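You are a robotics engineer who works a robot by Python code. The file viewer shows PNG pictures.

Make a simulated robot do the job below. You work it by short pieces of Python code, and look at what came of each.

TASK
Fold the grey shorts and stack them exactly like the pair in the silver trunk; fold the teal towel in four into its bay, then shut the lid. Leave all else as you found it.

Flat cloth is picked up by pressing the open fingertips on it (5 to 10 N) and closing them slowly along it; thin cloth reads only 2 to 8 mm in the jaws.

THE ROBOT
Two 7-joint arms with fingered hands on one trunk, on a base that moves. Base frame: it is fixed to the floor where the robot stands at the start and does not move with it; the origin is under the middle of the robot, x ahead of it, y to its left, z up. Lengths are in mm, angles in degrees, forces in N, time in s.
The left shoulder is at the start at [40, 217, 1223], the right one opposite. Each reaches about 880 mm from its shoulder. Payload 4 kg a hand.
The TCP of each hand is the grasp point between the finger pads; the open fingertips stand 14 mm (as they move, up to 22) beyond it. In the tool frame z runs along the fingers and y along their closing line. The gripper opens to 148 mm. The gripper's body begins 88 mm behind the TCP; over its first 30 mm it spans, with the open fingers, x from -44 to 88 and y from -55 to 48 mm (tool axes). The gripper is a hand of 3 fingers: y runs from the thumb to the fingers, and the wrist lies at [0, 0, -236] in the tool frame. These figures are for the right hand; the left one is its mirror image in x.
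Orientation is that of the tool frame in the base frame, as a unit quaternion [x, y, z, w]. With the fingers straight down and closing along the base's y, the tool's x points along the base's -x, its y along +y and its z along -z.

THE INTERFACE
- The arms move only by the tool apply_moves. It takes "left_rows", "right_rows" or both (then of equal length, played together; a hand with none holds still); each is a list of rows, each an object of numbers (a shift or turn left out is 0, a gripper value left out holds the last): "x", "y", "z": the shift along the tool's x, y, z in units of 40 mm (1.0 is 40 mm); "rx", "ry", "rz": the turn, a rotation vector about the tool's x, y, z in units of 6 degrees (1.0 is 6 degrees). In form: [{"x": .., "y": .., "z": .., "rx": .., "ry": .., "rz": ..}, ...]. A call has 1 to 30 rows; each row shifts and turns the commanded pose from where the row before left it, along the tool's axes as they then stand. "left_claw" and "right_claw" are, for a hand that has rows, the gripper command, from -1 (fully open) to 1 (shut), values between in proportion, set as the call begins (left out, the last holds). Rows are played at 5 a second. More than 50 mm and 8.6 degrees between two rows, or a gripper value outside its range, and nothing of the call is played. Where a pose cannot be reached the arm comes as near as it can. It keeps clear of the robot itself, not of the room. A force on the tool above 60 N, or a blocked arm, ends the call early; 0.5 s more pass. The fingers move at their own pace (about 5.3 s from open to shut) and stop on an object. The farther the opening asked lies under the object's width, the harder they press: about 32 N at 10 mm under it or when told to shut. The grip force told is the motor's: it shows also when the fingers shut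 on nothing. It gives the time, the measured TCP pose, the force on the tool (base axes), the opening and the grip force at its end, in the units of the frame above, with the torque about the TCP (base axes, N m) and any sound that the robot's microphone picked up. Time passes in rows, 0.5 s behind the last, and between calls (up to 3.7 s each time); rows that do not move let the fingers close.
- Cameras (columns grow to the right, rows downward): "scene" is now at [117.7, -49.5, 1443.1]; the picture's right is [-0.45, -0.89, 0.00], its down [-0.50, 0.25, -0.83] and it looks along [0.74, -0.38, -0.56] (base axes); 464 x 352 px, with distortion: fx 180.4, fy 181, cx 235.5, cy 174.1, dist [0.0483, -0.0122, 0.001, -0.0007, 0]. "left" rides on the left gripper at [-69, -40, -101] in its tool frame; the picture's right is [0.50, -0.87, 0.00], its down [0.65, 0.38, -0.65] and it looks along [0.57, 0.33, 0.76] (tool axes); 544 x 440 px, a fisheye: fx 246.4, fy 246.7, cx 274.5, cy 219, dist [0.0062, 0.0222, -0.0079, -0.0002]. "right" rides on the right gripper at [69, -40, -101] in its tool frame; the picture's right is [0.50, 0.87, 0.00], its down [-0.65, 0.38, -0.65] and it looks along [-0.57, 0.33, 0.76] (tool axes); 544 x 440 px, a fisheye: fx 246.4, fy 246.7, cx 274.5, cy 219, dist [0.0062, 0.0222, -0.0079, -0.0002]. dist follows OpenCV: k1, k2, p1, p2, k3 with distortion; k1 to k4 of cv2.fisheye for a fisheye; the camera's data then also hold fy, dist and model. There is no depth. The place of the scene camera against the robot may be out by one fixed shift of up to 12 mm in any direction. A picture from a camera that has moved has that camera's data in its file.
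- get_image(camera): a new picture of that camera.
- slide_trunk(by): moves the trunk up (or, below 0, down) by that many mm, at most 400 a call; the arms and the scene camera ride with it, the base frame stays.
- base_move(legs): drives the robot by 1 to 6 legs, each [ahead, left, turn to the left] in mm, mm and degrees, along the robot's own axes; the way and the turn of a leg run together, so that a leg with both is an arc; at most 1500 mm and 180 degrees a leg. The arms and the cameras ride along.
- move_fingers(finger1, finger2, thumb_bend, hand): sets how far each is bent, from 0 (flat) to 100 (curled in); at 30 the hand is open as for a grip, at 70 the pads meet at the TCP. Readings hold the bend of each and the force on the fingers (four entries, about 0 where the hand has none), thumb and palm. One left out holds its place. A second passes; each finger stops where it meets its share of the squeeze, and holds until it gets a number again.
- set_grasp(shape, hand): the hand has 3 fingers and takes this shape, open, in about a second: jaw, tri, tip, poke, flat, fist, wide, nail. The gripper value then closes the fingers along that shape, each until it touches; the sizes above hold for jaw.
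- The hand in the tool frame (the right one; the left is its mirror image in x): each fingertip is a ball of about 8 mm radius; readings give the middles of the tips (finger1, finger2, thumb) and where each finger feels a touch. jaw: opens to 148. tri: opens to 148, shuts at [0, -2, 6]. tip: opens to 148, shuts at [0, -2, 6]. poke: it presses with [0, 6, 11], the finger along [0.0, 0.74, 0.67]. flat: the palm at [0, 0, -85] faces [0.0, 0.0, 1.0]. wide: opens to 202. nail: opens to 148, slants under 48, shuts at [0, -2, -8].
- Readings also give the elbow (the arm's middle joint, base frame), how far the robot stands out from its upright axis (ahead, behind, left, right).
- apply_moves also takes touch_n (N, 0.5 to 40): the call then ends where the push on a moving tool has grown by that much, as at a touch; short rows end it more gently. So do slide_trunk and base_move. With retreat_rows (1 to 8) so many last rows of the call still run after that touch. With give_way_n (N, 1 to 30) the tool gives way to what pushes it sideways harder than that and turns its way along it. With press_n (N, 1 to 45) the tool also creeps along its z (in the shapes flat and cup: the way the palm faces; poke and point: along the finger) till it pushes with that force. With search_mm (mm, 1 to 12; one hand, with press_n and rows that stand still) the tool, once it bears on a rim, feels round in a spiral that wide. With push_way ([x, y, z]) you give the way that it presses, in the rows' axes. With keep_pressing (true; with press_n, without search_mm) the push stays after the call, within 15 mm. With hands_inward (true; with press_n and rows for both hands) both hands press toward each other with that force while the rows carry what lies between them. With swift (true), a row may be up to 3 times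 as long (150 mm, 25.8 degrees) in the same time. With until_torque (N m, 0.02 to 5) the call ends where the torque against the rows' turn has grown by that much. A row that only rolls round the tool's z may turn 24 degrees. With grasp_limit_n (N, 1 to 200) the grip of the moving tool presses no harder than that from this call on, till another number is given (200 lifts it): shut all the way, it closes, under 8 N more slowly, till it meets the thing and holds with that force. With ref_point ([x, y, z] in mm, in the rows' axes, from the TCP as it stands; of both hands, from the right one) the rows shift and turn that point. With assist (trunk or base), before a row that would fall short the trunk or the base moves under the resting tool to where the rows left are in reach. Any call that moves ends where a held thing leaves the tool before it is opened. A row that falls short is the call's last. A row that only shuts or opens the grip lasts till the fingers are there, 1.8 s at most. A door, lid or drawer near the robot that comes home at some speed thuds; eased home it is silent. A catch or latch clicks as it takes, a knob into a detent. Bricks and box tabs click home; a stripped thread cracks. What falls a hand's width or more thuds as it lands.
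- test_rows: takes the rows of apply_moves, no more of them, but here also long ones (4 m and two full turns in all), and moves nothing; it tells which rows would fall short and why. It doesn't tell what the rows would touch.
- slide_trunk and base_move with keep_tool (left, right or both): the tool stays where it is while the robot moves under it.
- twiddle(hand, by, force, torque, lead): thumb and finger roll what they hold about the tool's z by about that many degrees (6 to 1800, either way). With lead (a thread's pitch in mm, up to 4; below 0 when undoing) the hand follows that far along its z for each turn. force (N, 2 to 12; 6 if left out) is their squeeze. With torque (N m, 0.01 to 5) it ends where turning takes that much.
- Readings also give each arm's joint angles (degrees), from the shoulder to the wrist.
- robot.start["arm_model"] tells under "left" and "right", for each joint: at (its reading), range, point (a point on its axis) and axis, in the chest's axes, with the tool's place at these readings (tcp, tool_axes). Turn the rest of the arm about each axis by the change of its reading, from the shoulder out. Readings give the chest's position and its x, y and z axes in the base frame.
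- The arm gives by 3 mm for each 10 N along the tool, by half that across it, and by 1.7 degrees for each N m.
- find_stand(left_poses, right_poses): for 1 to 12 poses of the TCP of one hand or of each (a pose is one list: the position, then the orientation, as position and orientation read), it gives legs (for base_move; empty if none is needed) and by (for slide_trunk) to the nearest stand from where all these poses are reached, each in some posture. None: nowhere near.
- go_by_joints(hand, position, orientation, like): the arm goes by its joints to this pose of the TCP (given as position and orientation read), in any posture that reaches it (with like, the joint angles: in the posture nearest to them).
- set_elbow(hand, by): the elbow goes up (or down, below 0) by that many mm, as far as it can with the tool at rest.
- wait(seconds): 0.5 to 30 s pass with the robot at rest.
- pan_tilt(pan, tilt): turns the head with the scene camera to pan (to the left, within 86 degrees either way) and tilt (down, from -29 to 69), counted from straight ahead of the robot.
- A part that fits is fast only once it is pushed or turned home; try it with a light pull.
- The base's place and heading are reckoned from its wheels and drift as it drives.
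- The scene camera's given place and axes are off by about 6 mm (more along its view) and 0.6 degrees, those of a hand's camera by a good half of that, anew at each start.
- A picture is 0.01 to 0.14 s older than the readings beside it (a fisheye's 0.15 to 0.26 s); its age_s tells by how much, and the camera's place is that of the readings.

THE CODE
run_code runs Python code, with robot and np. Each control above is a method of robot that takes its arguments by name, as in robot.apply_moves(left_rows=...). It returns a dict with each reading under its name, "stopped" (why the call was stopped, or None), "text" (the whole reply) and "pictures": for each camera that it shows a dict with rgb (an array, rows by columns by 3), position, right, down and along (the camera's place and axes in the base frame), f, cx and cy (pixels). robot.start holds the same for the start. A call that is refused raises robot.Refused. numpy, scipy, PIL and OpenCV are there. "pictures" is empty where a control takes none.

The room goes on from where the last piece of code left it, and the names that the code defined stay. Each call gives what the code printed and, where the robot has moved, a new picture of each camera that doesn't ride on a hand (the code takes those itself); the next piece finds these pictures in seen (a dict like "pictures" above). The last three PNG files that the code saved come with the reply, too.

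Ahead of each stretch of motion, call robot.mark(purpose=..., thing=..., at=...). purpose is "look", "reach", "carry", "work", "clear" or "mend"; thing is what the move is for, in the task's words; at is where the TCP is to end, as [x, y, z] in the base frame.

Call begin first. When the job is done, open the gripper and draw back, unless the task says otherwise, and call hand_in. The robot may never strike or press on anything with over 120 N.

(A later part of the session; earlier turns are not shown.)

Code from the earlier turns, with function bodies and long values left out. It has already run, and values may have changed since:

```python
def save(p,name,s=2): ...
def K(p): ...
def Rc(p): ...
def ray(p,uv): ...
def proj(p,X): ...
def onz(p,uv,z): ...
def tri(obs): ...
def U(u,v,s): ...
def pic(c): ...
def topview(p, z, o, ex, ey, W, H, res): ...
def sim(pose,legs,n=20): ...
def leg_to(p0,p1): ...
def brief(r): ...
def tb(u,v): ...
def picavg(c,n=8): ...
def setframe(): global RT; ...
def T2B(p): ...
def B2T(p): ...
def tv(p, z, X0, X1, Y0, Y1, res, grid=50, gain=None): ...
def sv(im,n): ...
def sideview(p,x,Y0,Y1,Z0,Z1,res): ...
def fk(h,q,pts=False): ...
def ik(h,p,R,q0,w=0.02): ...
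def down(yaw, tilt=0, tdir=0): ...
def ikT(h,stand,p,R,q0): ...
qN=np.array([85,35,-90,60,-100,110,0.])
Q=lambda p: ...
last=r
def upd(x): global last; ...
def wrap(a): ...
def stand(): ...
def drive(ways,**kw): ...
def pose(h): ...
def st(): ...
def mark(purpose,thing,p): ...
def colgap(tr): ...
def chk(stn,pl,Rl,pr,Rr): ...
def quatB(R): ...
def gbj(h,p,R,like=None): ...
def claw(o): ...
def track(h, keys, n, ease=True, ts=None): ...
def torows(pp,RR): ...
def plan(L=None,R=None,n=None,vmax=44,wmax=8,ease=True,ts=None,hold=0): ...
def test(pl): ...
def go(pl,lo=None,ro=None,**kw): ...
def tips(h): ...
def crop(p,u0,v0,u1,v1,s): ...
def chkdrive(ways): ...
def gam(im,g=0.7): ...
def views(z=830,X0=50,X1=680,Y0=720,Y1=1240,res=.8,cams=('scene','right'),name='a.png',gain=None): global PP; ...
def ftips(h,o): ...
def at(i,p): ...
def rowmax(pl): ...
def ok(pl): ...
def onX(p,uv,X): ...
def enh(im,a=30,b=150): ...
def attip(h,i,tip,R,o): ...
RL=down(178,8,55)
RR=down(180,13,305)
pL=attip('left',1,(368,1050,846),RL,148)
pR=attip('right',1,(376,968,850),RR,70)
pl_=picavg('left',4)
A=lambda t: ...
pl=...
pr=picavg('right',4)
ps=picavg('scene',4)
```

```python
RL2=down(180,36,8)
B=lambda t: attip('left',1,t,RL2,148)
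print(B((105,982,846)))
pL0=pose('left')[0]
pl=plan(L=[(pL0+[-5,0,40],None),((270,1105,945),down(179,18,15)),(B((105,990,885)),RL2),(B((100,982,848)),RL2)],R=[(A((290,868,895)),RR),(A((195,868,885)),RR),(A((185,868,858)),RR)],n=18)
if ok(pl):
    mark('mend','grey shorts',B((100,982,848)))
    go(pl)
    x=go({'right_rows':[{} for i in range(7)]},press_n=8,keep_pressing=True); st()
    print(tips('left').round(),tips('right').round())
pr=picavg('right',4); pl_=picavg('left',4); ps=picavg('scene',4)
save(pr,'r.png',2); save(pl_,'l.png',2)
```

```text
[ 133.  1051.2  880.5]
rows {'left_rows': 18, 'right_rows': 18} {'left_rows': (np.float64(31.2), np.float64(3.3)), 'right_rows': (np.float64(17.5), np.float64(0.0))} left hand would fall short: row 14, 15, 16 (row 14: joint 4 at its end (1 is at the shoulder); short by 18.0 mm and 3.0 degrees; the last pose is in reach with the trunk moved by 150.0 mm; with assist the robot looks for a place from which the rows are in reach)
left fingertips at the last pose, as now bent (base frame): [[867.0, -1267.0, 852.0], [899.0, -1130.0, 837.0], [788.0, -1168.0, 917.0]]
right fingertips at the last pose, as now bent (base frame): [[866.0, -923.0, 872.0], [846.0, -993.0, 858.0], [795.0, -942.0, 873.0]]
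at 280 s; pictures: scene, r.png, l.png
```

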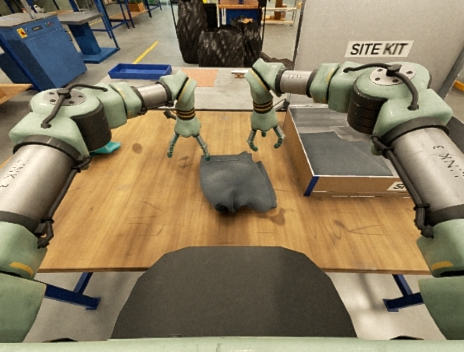

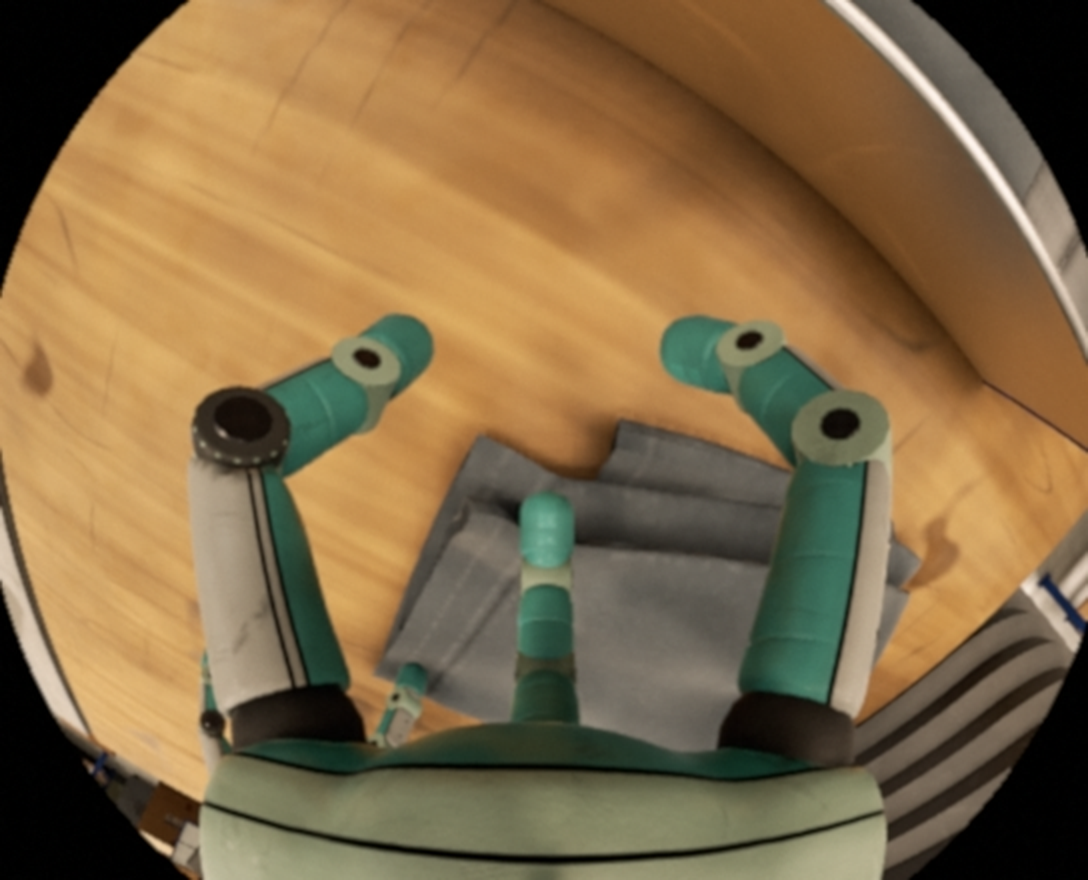

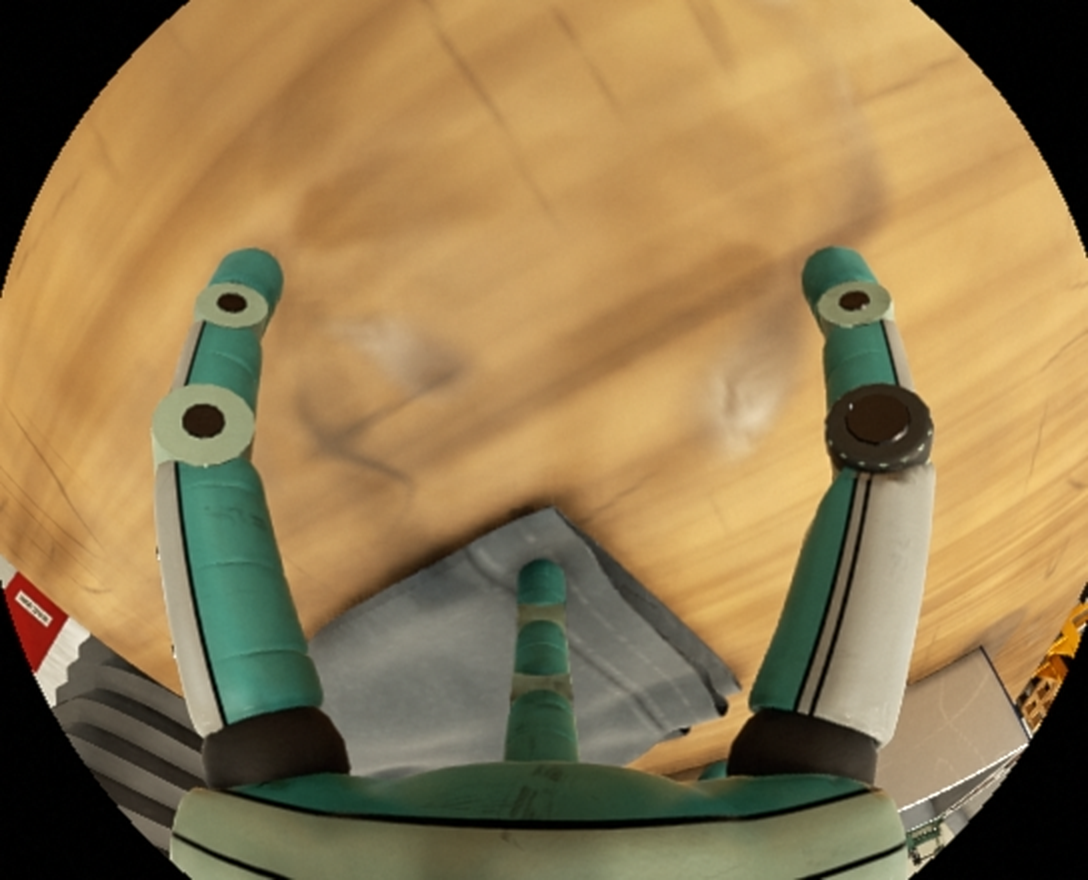

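```python
RL2=down(180,27,8)
B=lambda t: attip('left',1,t,RL2,148)
pl=plan(L=[(pL0+[-5,0,40],None),((270,1105,935),down(179,14,15)),(B((120,992,895)),down(180,22,8)),(B((108,984,848)),RL2)],R=[(A((290,868,895)),RR),(A((195,868,885)),RR),(A((185,868,858)),RR)],n=17)
if ok(pl):
    mark('mend','grey shorts',B((108,984,848)))
    go(pl)
    x=go({'right_rows':[{} for i in range(7)]},press_n=8,keep_pressing=True); st()
    print(tips('left').round(),tips('right').round())
    pr=picavg('right',4); pl_=picavg('left',4); ps=picavg('scene',4)
    save(pr,'r.png',2); save(pl_,'l.png',2)
```

```text
rows {'left_rows': 17, 'right_rows': 17} {'left_rows': (np.float64(31.7), np.float64(1.9)), 'right_rows': (np.float64(18.6), np.float64(0.0))} 
t 286.5 stand [-251.6  946.1    0.3] chest z 1112.7 sound None
left [ 141.2 1057.1  867.3] z [0.46, 0.08, -0.88] yaw 178 F [-0.4 -0.2  0.5] open 147.9 grip 0.0 q [99.0, 24.0, -109.0, 144.0, -157.0, 114.0, 84.0]
right [206.6 829.8 858.3] z [0.12, -0.18, -0.98] yaw 181 F [1.  0.2 1.3] open 69.6 grip 0.1 q [100.0, 24.0, -108.0, 114.0, -126.0, 102.0, 58.0]
[[ 107. 1129.  849.]
 [ 109.  988.  837.]
 [ 217. 1056.  900.]] [[185. 792. 857.]
 [187. 865. 843.]
 [250. 830. 858.]]
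at 287 s; pictures: scene, r.png, l.png
```

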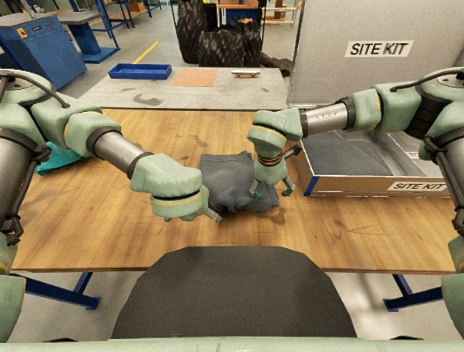

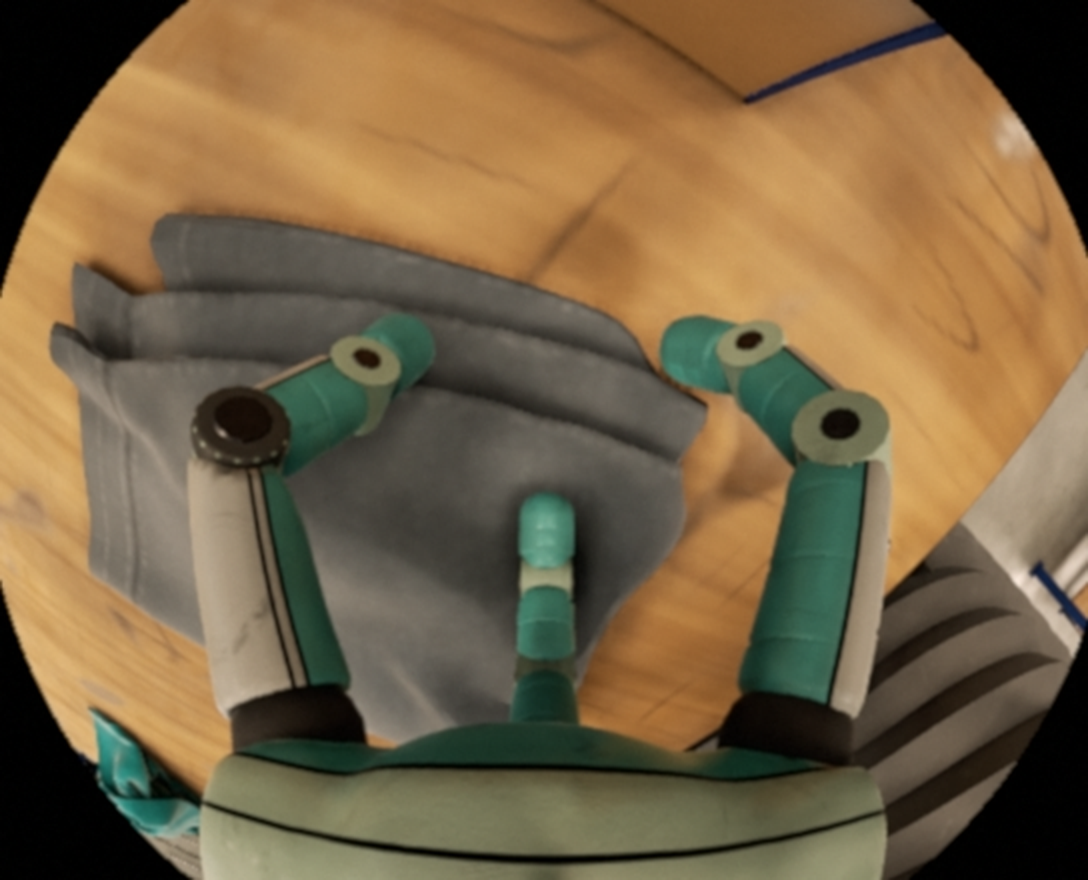

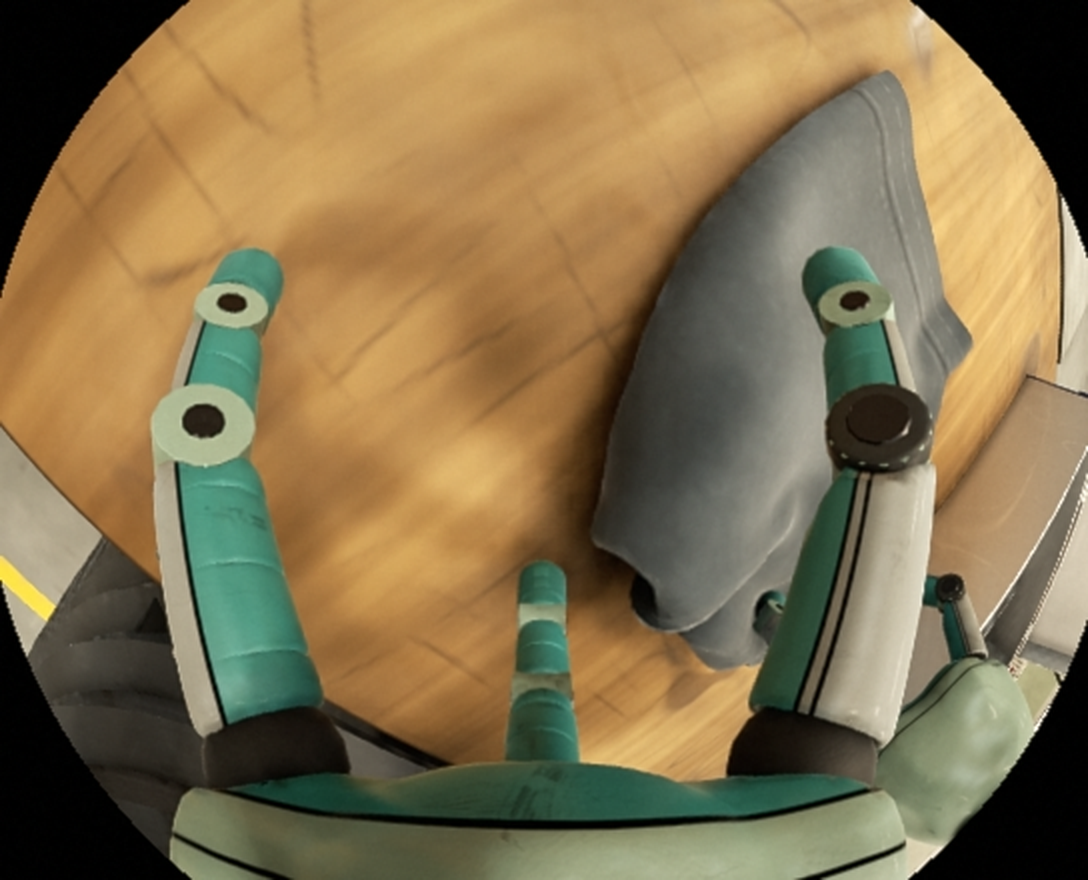

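```python
ps=picavg('scene',8)
sv(gam(enh(crop(ps,200,170,290,230,12),0,170),.7),'a.png')
sv(gam(enh(crop(pl_,250,220,410,350,6),0,170),.7),'b.png')
print(B2T(ps['position']),B2T(pl_['position']))
for P in [(160,985,835),(160,985,845),(170,975,845),(150,1000,830),(109,988,837)]:
    a=proj(ps,T2B(P)); b=proj(pl_,T2B(P)); print(P,((np.array(a)-[200,170])*12).round(),((np.array(b)-[250,220])*6).round())
```

```text
[-131.6  944.2 1308.6] [ 129.2 1115.6  981.4]
(160, 985, 835) [267. 440.] [450. 151.]
(160, 985, 845) [265. 418.] [490. 184.]
(170, 975, 845) [306. 384.] [574. 182.]
(150, 1000, 830) [206. 485.] [324. 109.]
(109, 988, 837) [242. 624.] [146. 392.]
at 287 s; pictures: a.png, b.png
```

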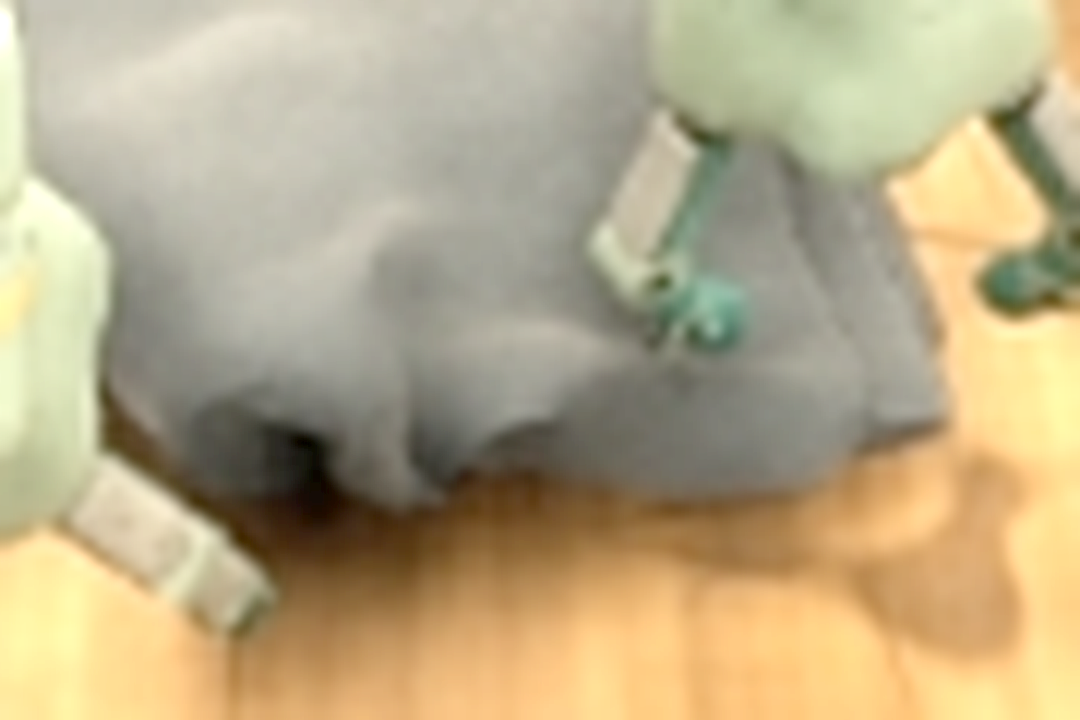

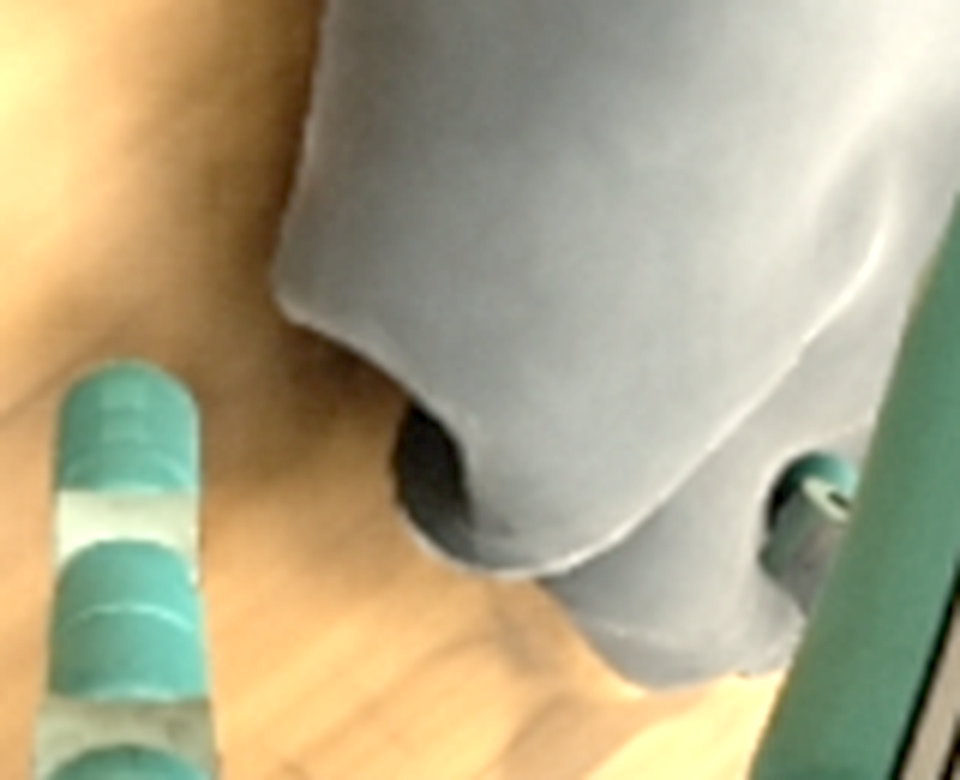

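```python
pl=plan(L=[(B((135,979,843)),RL2),(B((170,980,845)),RL2),(B((180,1005,847)),RL2),(B((182,1060,850)),RL2),(B((180,1125,850)),RL2)],vmax=14)
if ok(pl):
    mark('mend','grey shorts',B((180,1125,850)))
    go(pl); st()
    pr=picavg('right',4); pl_=picavg('left',4); ps=picavg('scene',4)
    save(pl_,'l.png',2)
    sv(np.hstack([tv(p,835,50,470,780,1180,.7,gain=(20,180)) for p in (pl_,ps)]),'c.png')
```

```text
rows {'left_rows': 22} {'left_rows': (np.float64(13.4), np.float64(0.4))} 
t 291.4 stand [-251.6  946.1    0.3] chest z 1113.2 sound None
left [ 213.3 1195.4  878.7] z [0.45, 0.06, -0.89] yaw 179 F [ 0.1 -0.2 -0.7] open 147.9 grip 0.1 q [101.0, 54.0, -110.0, 135.0, -149.0, 94.0, 57.0]
right [207.6 830.1 853.1] z [0.12, -0.18, -0.98] yaw 181 F [-0.4  0.3  7.6] open 69.3 grip 0.1 q [99.0, 24.0, -108.0, 113.0, -126.0, 101.0, 57.0]
at 291 s; pictures: scene, l.png, c.png
```

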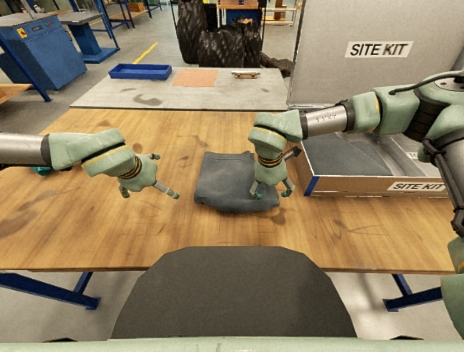

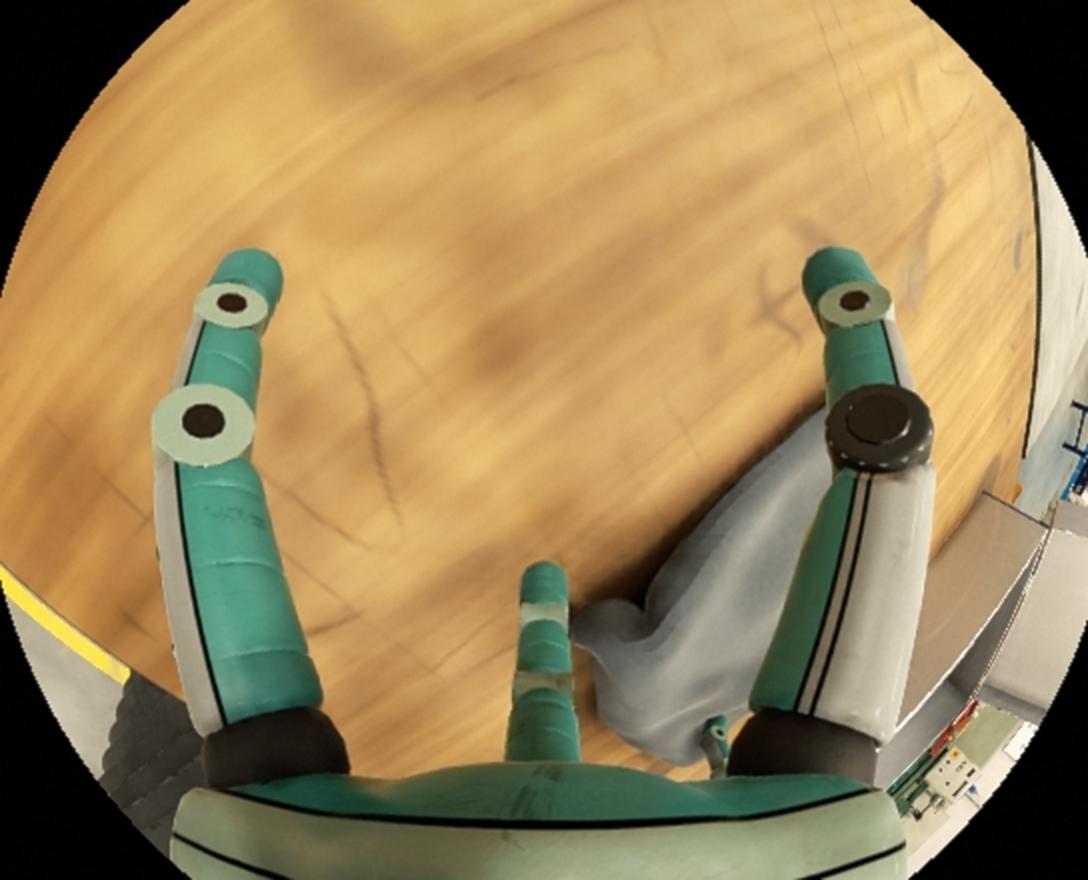

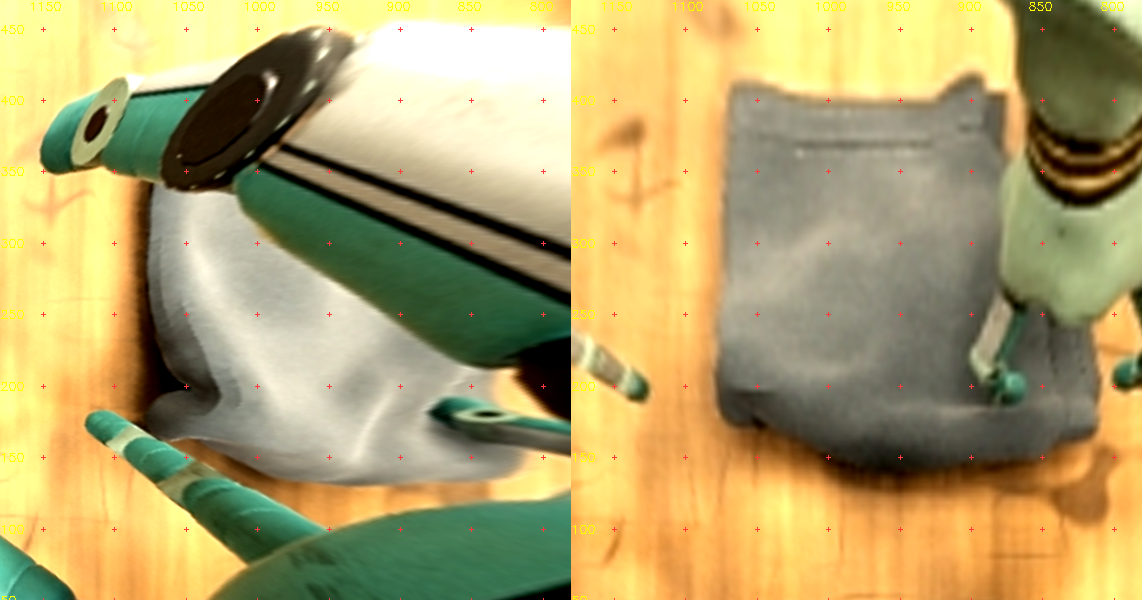

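```python
pl=plan(L=[(B((178,1105,878)),RL2),(B((176,1062,876)),RL2),(B((174,1054,842)),RL2),(B((162,1055,839.5)),RL2),(B((142,1057,839.5)),RL2),(B((130,1057,872)),RL2)],vmax=15)
if ok(pl):
    mark('mend','grey shorts',B((130,1057,872)))
    go(pl); st()
    pr=picavg('right',4); pl_=picavg('left',4); ps=picavg('scene',4)
    save(pl_,'l.png',2)
    sv(np.hstack([tv(p,838,50,470,780,1130,.7,gain=(20,180)) for p in (pl_,ps,pr)]),'c.png')
```

```text
rows {'left_rows': 19} {'left_rows': (np.float64(14.6), np.float64(0.0))} 
t 295.8 stand [-251.6  946.1    0.3] chest z 1113.0 sound None
left [ 163.6 1126.8  899.2] z [0.45, 0.06, -0.89] yaw 179 F [-0.7  0.4 -1.6] open 147.9 grip 0.1 q [104.0, 42.0, -108.0, 144.0, -149.0, 105.0, 72.0]
right [207.8 829.6 852.7] z [0.12, -0.18, -0.98] yaw 181 F [-0.3  0.2  8.8] open 69.6 grip 0.2 q [99.0, 24.0, -108.0, 113.0, -126.0, 101.0, 58.0]
at 296 s; pictures: scene, l.png, c.png
```

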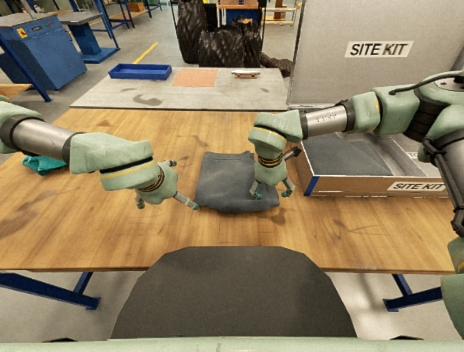

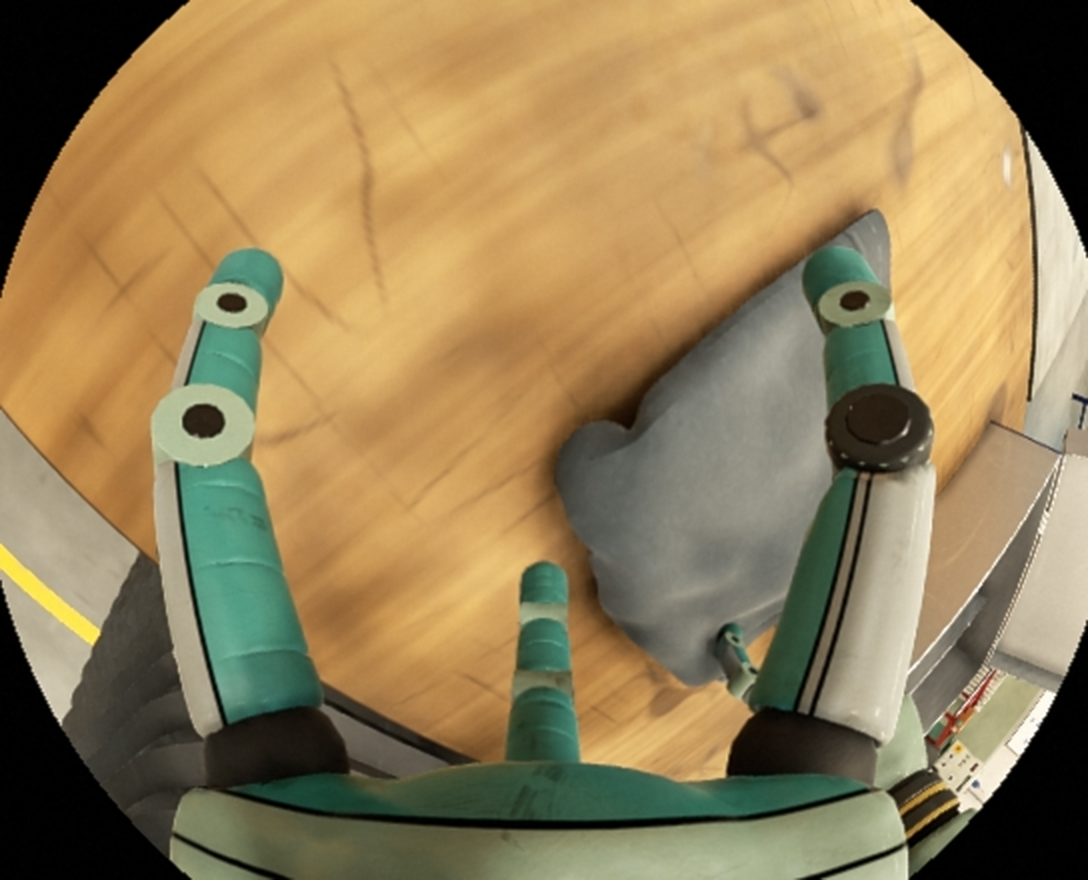

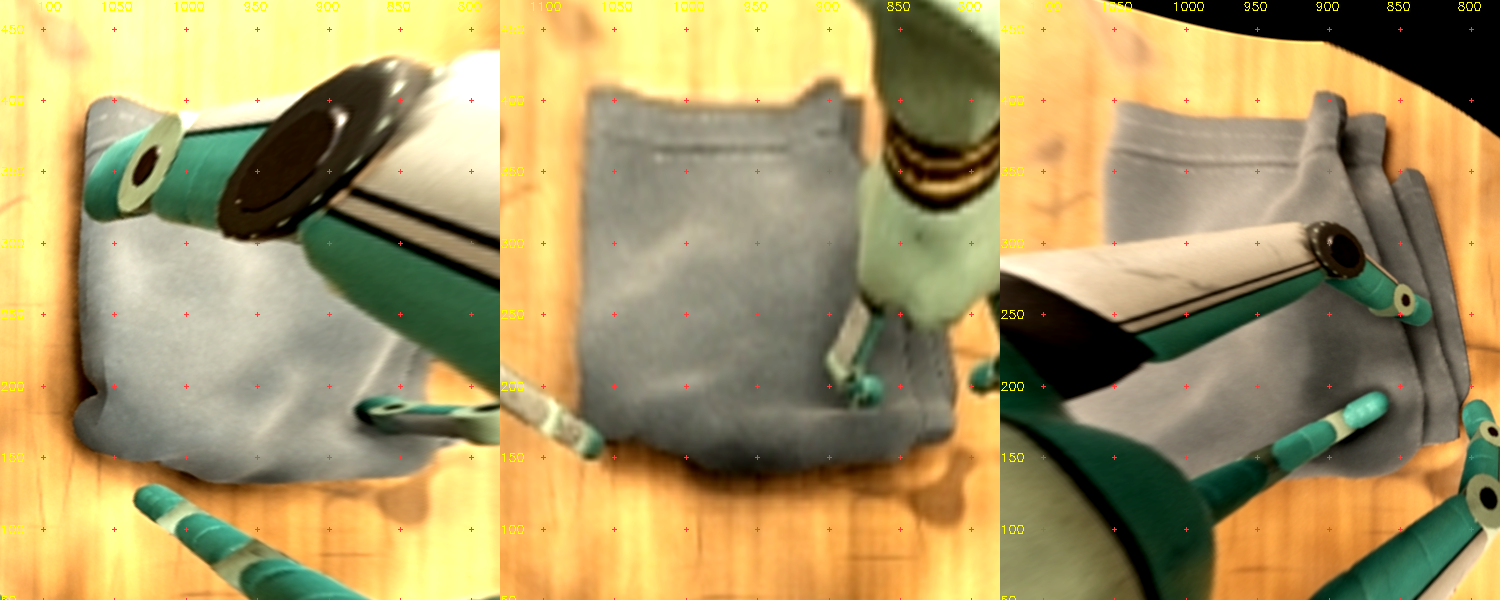

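```python
fm=np.array([0,7.7,6.])
def F(t,R): return (np.array(t,float)-R@fm,R)
pl=plan(L=[F((130,1065,872),down(180,26,0)),F((126,1036,842),down(180,26,0)),F((132,1035,830),down(180,28,0)),F((155,1035,829.5),down(180,33,0)),F((182,1035,830),down(180,38,0))],vmax=14)
if ok(pl):
    mark('reach','grey shorts',F((182,1035,830),down(180,38,0))[0])
    upd(robot.move_fingers(finger1=66,finger2=66,thumb_bend=34,hand='left')); print(last['left_bend'])
    x=go(pl); st(); print(x['left_bend'],tips('left').round(),x['left_finger forces'])
    pr=picavg('right',4); pl_=picavg('left',4); ps=picavg('scene',4)
    save(pl_,'l.png',2)
    sv(gam(enh(crop(ps,170,135,300,235,8),0,170),.7),'a.png')
```

```text
rows {'left_rows': 18} {'left_rows': (np.float64(13.7), np.float64(2.2))} left hand would fall short: row 2, 4, 7 (row 2: joint 4 at its end (1 is at the shoulder); short by 9.0 mm and 0.0 degrees; another posture of the arm reaches the last pose; with assist the robot looks for a place from which the rows are in reach)
left fingertips at the last pose, as now bent (base frame): [[816.0, -1231.0, 810.0], [852.0, -1093.0, 810.0], [740.0, -1138.0, 886.0]]
at 296 s; pictures: scene
```

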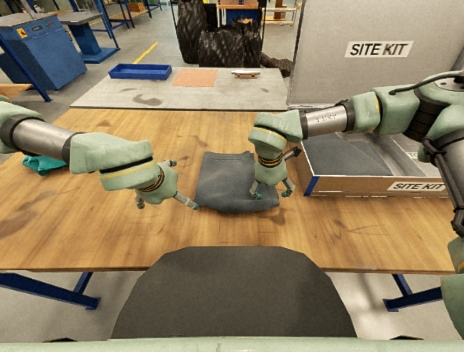

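```python
for t0,t1 in ((22,34),(20,32),(18,30),(16,28)):
    pl=plan(L=[F((136,1070,872),down(180,t0+1,0)),F((128,1036,842),down(180,t0,0)),F((134,1035,830),down(180,t0+2,0)),F((155,1035,829.5),down(180,(t0+t1)/2,0)),F((182,1035,830),down(180,t1,0))],vmax=14)
    if ok(pl): print(t0,t1); break
else: pl=None
if pl:
    mark('reach','grey shorts',F((182,1035,830),down(180,t1,0))[0])
    upd(robot.move_fingers(finger1=66,finger2=66,thumb_bend=34,hand='left')); print(last['left_bend'])
    x=go(pl); st(); print(x['left_bend'],tips('left').round(),x['left_finger forces'])
    pr=picavg('right',4); pl_=picavg('left',4); ps=picavg('scene',4)
    save(pl_,'l.png',2)
    sv(gam(enh(crop(ps,170,135,300,235,8),0,170),.7),'a.png')
```

```text
rows {'left_rows': 18} {'left_rows': (np.float64(14.0), np.float64(2.2))} 
22 34
[66.0, 66.0, 35.0]
t 301.4 stand [-251.6  946.1    0.3] chest z 1113.6 sound None
left [ 183.7 1034.5  839.6] z [0.56, 0.0, -0.83] yaw 180 F [-1.7 -0.2 -0.7] open 70.8 grip 0.1 q [102.0, 20.0, -123.0, 138.0, -164.0, 98.0, 98.0]
right [207.9 829.5 853.3] z [0.12, -0.17, -0.98] yaw 181 F [0.3 0.8 8.4] open 69.6 grip 0.0 q [99.0, 24.0, -108.0, 113.0, -127.0, 101.0, 58.0]
[66.0, 66.0, 35.0] [[ 181. 1048.  830.]
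 [ 180. 1021.  830.]
 [ 251. 1035.  878.]] [0.0, 0.0, 0.0, 0.1, 0.0, 0.1]
at 302 s; pictures: scene, l.png, a.png
```

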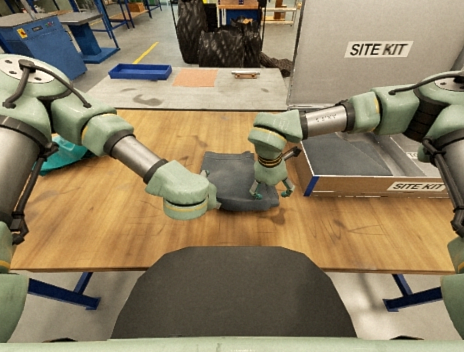

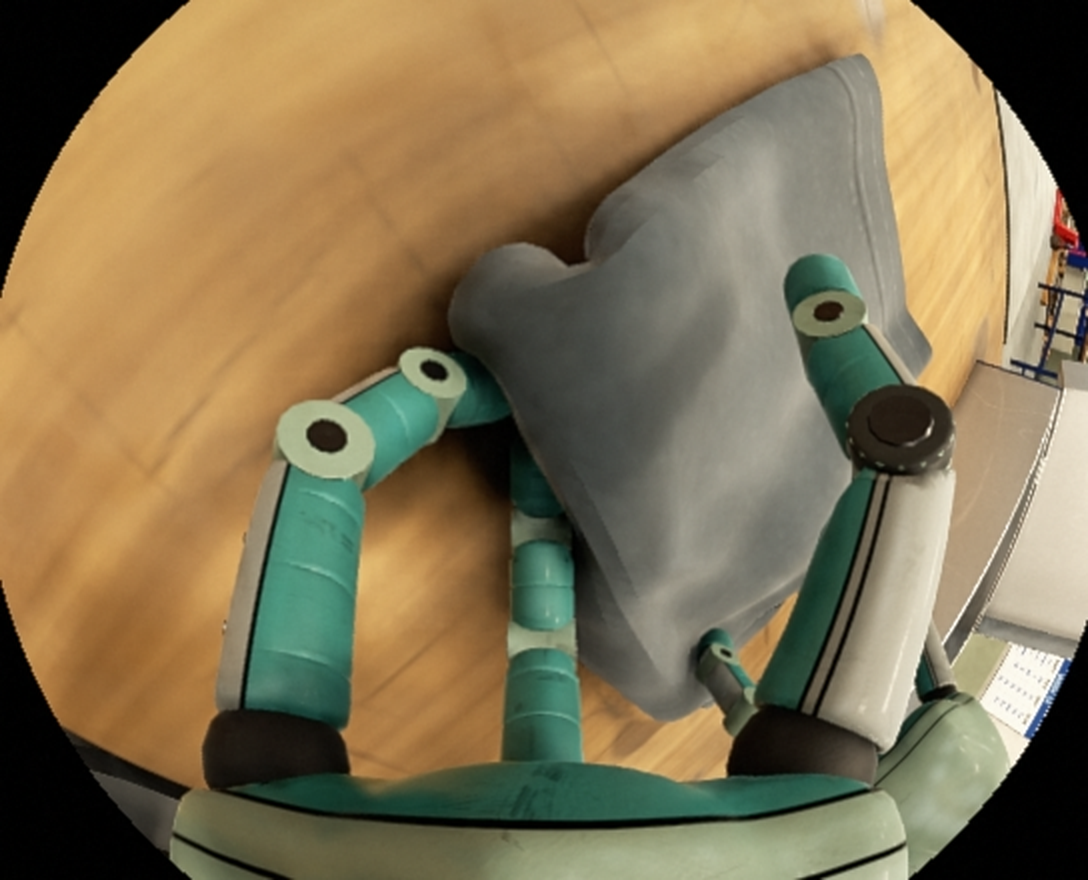

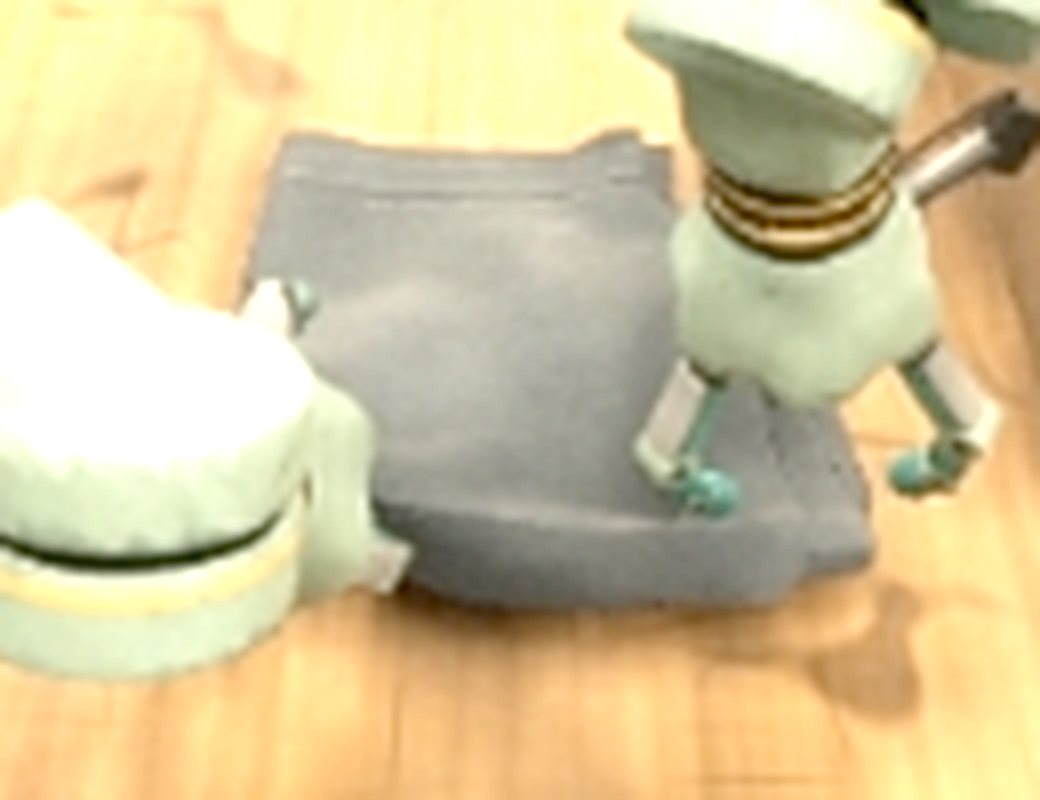

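```python
for h in ('left','right'):
    print(h,[j['range'] for j in robot.start['arm_model'][h]['joints']] if 'joints' in robot.start['arm_model'][h] else robot.start['arm_model'][h])
print(qN)
for SX in (-560,-620,-680):
  for tl in (60,75,88):
    print(SX,tl,end=' ')
    chk((SX,946,0,1113),(-25,1035,835),down(180,tl,-4),(-25,870,835),down(180,tl,4))
```

```text
left {'at': [121.72, 8.09, -88.59, 79.51, -104.28, 125.64, -59.48], 'range': [[-66.0, 170.0], [-23.0, 147.0], [-147.0, 147.0], [2.0, 144.0], [-164.0, 164.0], [-164.0, 164.0], [-172.0, 172.0]], 'point': [[35.6, 148.6, 0.7], [35.6, 218.8, 0.6], [127.7, 234.3, 57.9], [345.7, 240.8, 194.6], [392.9, 166.2, 226.5], [441.5, -12.7, 262.5], [442.0, -12.8, 207.5]], 'axis': [[0.0, -1.0, 0.0018], [-0.5288, 0.0016, 0.8488], [-0.8403, -0.1417, -0.5233], [0.5316, -0.0259, -0.8466], [-0.2577, 0.9472, -0.1908], [0.4347, 0.7475, 0.5023], [-0.0083, 0.002, 1.0]], 'slides': [False, False, False, False, False, False, False], 'tcp': [443.5, -13.2, 26.8], 'tool_axes': [[-1.0, -0.0013, -0.0083], [-0.0013, 1.0, -0.002], [0.0083, -0.002, -1.0]]}
right {'at': [-3.32, 123.73, 28.13, 105.87, -93.84, 124.07, 75.99], 'range': [[-66.0, 170.0], [-23.0, 147.0], [-147.0, 147.0], [2.0, 144.0], [-164.0, 164.0], [-164.0, 164.0], [-172.0, 172.0]], 'point': [[35.6, -144.2, 1.2], [35.6, -214.3, 1.3], [38.9, -305.3, 62.3], [73.7, -509.8, 214.7], [158.4, -489.1, 249.4], [320.7, -398.5, 283.1], [321.2, -398.4, 228.1]], 'axis': [[0.0, -1.0, 0.0018], [-0.9985, 0.0001, 0.0543], [0.0301, -0.8307, 0.5559], [-0.431, 0.491, 0.757], [0.8592, 0.4796, 0.1781], [0.2166, 0.8397, -0.498], [0.0095, 0.0002, -1.0]], 'slides': [False, False, False, False, False, False, False], 'tcp': [322.9, -398.4, 47.4], 'tool_axes': [[-1.0, 0.0027, -0.0095], [0.0027, 1.0, 0.0002],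 [0.0095, 0.0002, -1.0]]}
[  85.   35.  -90.   60. -100.  110.    0.]
-560 60 L [ 114.   -0. -145.  120. -162.   79.  124.] 19.6 elbow [-181. 1145. 1240.] | R [ 114.   -2. -145.  119. -162.   80.  125.] 18.9 elbow [-181.  763. 1239.]
-560 75 L [  -6.  -21.    4.  118. -162.   40.  -52.] 17.7 elbow [-527. 1035.  771.] | R [  -6.  -21.    3.  118. -162.   38.  -51.] 18.3 elbow [-529.  860.  771.]
-560 88 L [  -7.  -21.   -0.  116. -162.   25.  -46.] 5.6 elbow [-537. 1033.  772.] | R [  -7.  -21.   -1.  115. -162.   24.  -46.] 6.3 elbow [-538.  863.  772.]
-620 60 L [ 111.    4. -145.  109. -162.   69.  119.] 15.0 elbow [-235. 1175. 1223.] | R [ 111.    3. -145.  109. -162.   70.  120.] 14.5 elbow [-234.  732. 1223.]
-620 75 L [   5.  -21.    8.  108. -162.   39.  -52.] 17.0 elbow [-527. 1037.  775.] | R [   4.  -21.    6.  107. -162.   37.  -51.] 17.6 elbow [-528.  859.  775.]
-620 88 L [   3.  -21.    3.  106. -162.   25.  -46.] 5.3 elbow [-537. 1035.  774.] | R [   3.  -21.    2.  105. -162.   23.  -45.] 6.0 elbow [-537.  861.  775.]
-680 60 L [ 107.    6. -145.   97. -162.   60.  117.] 10.7 elbow [-289. 1187. 1201.] | R [ 107.    5. -145.   97. -162.   60.  117.] 10.3 elbow [-288.  719. 1200.]
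-680 75 L [  15.  -21.   11.   96. -162.   36.  -53.] 15.8 elbow [-528. 1039.  790.] | R [ 106.   -1. -145.   94. -162.   71.  117.] 25.0 elbow [-287.  754. 1192.]
-680 88 L [  13.  -21.    7.   94. -162.   23.  -46.] 4.3 elbow [-538. 1037.  787.] | R [  13.  -21.    5.   93. -162.   21.  -45.] 5.0 elbow [-539.  859.  787.]
at 302 s; pictures: none, as the robot has not moved
```

```python
for SX,CZ in ((-520,1113),(-580,1113),(-640,1113),(-580,1030)):
  for tl,X,z in ((38,-80,800),(42,-15,880)):
    print(SX,CZ,tl,end=' ')
    chk((SX,946,0,CZ),(X,1035,z),down(180,tl,0),(X,868,z),down(180,tl,0))
```

```text
-520 1113 38 L [ 112.    1. -145.  133. -162.   78.  128.] 4.8 elbow [-136. 1155. 1226.] | R [ 112.   -0. -145.  132. -162.   78.  130.] 4.2 elbow [-136.  751. 1227.]
-520 1113 42 L [ 109.   19. -127.  129. -162.   88.   98.] 0.0 elbow [-146. 1263. 1214.] | R [ 108.   19. -125.  129. -162.   89.   98.] 0.0 elbow [-143.  639. 1211.]
-580 1113 38 L [ 110.    7. -145.  124. -162.   70.  122.] 0.8 elbow [-194. 1189. 1217.] | R [ 110.    5. -145.  123. -162.   70.  123.] 0.4 elbow [-193.  716. 1217.]
-580 1113 42 L [  98.   25. -113.  117. -162.   90.   78.] 0.0 elbow [-204. 1295. 1153.] | R [  98.   24. -112.  117. -162.   90.   78.] 0.0 elbow [-202.  607. 1153.]
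-640 1113 38 L [  95.   21. -122.  112. -162.   80.   88.] 0.0 elbow [-255. 1274. 1128.] | R [  94.   21. -121.  111. -162.   81.   87.] 0.0 elbow [-253.  627. 1126.]
-640 1113 42 L [  89.   26. -100.  104. -162.   89.   62.] 0.0 elbow [-263. 1297. 1105.] | R [  89.   25. -100.  103. -162.   89.   62.] 0.0 elbow [-260.  606. 1106.]
-580 1030 38 L [  99.   26. -111.  128. -162.  100.   79.] 0.0 elbow [-206. 1299. 1073.] | R [  98.   25. -110.  128. -162.  100.   80.] 0.0 elbow [-203.  604. 1073.]
-580 1030 42 L [  95.   28.  -92.  118. -162.  108.   56.] 0.0 elbow [-210. 1312. 1059.] | R [  95.   27.  -92.  118. -162.  108.   57.] 0.0 elbow [-208.  590. 1061.]
at 302 s; pictures: none, as the robot has not moved
```

```python
R25=down(180,24,0)
pl=plan(L=[F((163,1035,836),down(180,27,0)),F((160,1035,874),R25),F((205,1033,882),R25),F((222,1030,852),R25)],R=[(A((188,866,862)),RR),(A((205,872,872)),RR),(A((218,878,866)),RR),(A((219,880,848)),RR)],vmax=16)
if ok(pl):
    mark('mend','grey shorts',F((22,1030,842),R25)[0])
    go(pl)
    x=go({'left_rows':[{} for i in range(8)],'right_rows':[{} for i in range(8)]},press_n=5); st()
    print(tips('left').round(),tips('right').round())
    pr=picavg('right',4); pl_=picavg('left',4); ps=picavg('scene',4)
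    sv(np.hstack([tv(p,838,50,470,780,1130,.7,gain=(20,180)) for p in (pl_,ps,pr)]),'c.png')
    sv(tv(ps,820,-60,100,600,1300,.7),'a.png')
```

```text
rows {'left_rows': 16, 'right_rows': 16} {'left_rows': (np.float64(15.4), np.float64(1.9)), 'right_rows': (np.float64(7.6), np.float64(0.2))} 
t 307.1 stand [-251.6  946.1    0.3] chest z 1114.0 sound None
left [ 230.8 1029.6  852.3] z [0.41, -0.0, -0.91] yaw 180 F [-0.9  0.1  0.8] open 70.8 grip 0.1 q [103.0, 24.0, -115.0, 124.0, -141.0, 85.0, 81.0]
right [239.5 842.9 856.5] z [0.13, -0.19, -0.97] yaw 181 F [0.5 1.5 3.2] open 69.6 grip 0.1 q [100.0, 20.0, -108.0, 106.0, -126.0, 101.0, 54.0]
[[ 226. 1043.  843.]
 [ 227. 1017.  844.]
 [ 304. 1029.  878.]] [[218. 805. 856.]
 [220. 878. 840.]
 [283. 843. 856.]]
at 307 s; pictures: scene, c.png, a.png
```

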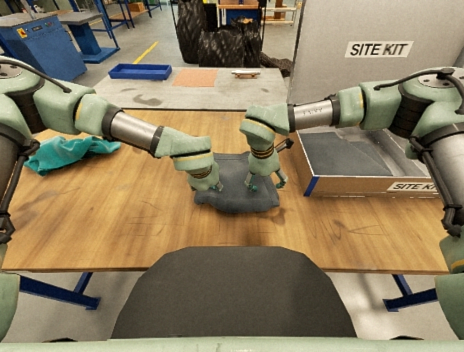

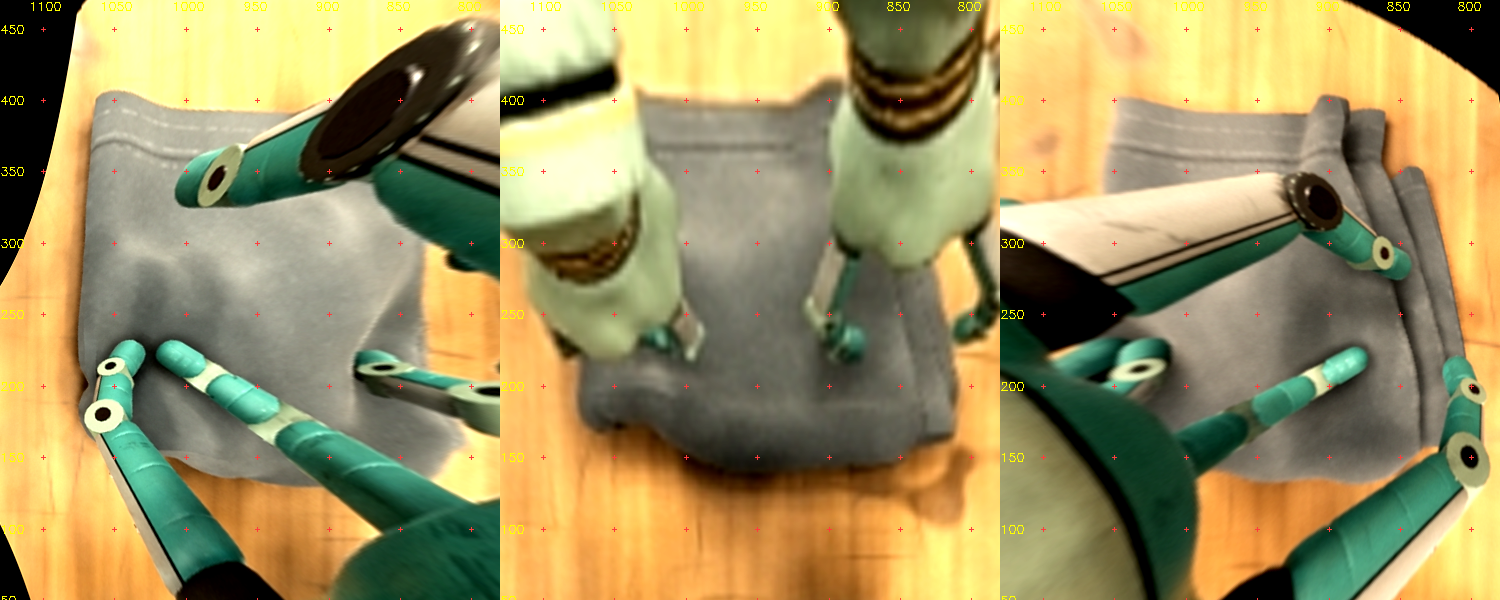

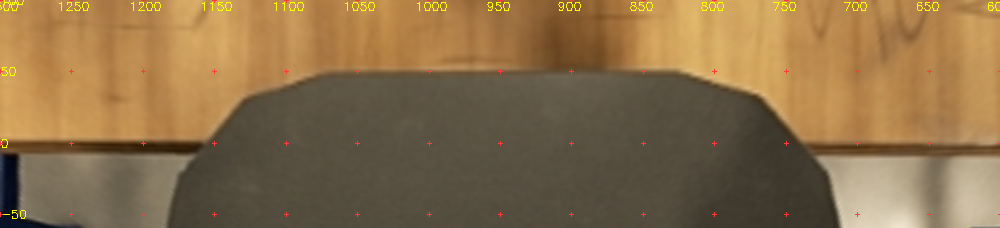

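```python
x=go({'left_rows':[{} for i in range(5)]},press_n=4); st()
s=stand()
x=drive([(s[0]-205,s[1],s[2])]); st()
pr=picavg('right',4); pl_=picavg('left',4); ps=picavg('scene',4)
sv(np.hstack([tv(p,835,-130,270,780,1130,.7,gain=(20,180)) for p in (pl_,ps,pr)]),'c.png')
```

```text
t 308.7 stand [-251.6  946.1    0.3] chest z 1114.0 sound None
left [ 232.1 1029.9  850. ] z [0.41, -0.0, -0.91] yaw 180 F [-1.3 -0.1  1. ] open 70.8 grip 0.1 q [102.0, 25.0, -115.0, 123.0, -142.0, 85.0, 81.0]
right [239.4 842.8 856.3] z [0.13, -0.19, -0.97] yaw 181 F [0.6 1.  3.1] open 69.9 grip 0.1 q [100.0, 20.0, -108.0, 106.0, -126.0, 101.0, 54.0]
legs [[-205.0, 1.0, 0.0]] max X -252.0
t 310.9 stand [-453.8  946.5    0. ] chest z 1114.0 sound None
left [  30.4 1033.1  849.8] z [0.41, -0.0, -0.91] yaw 180 F [0.1 0.3 0.6] open 70.8 grip 0.1 q [102.0, 25.0, -115.0, 123.0, -142.0, 85.0, 81.0]
right [ 38.  845.9 856.2] z [0.13, -0.19, -0.97] yaw 181 F [-0.1  0.1  2.7] open 69.6 grip 0.1 q [100.0, 20.0, -108.0, 105.0, -126.0, 101.0, 53.0]
at 311 s; pictures: scene, c.png
```

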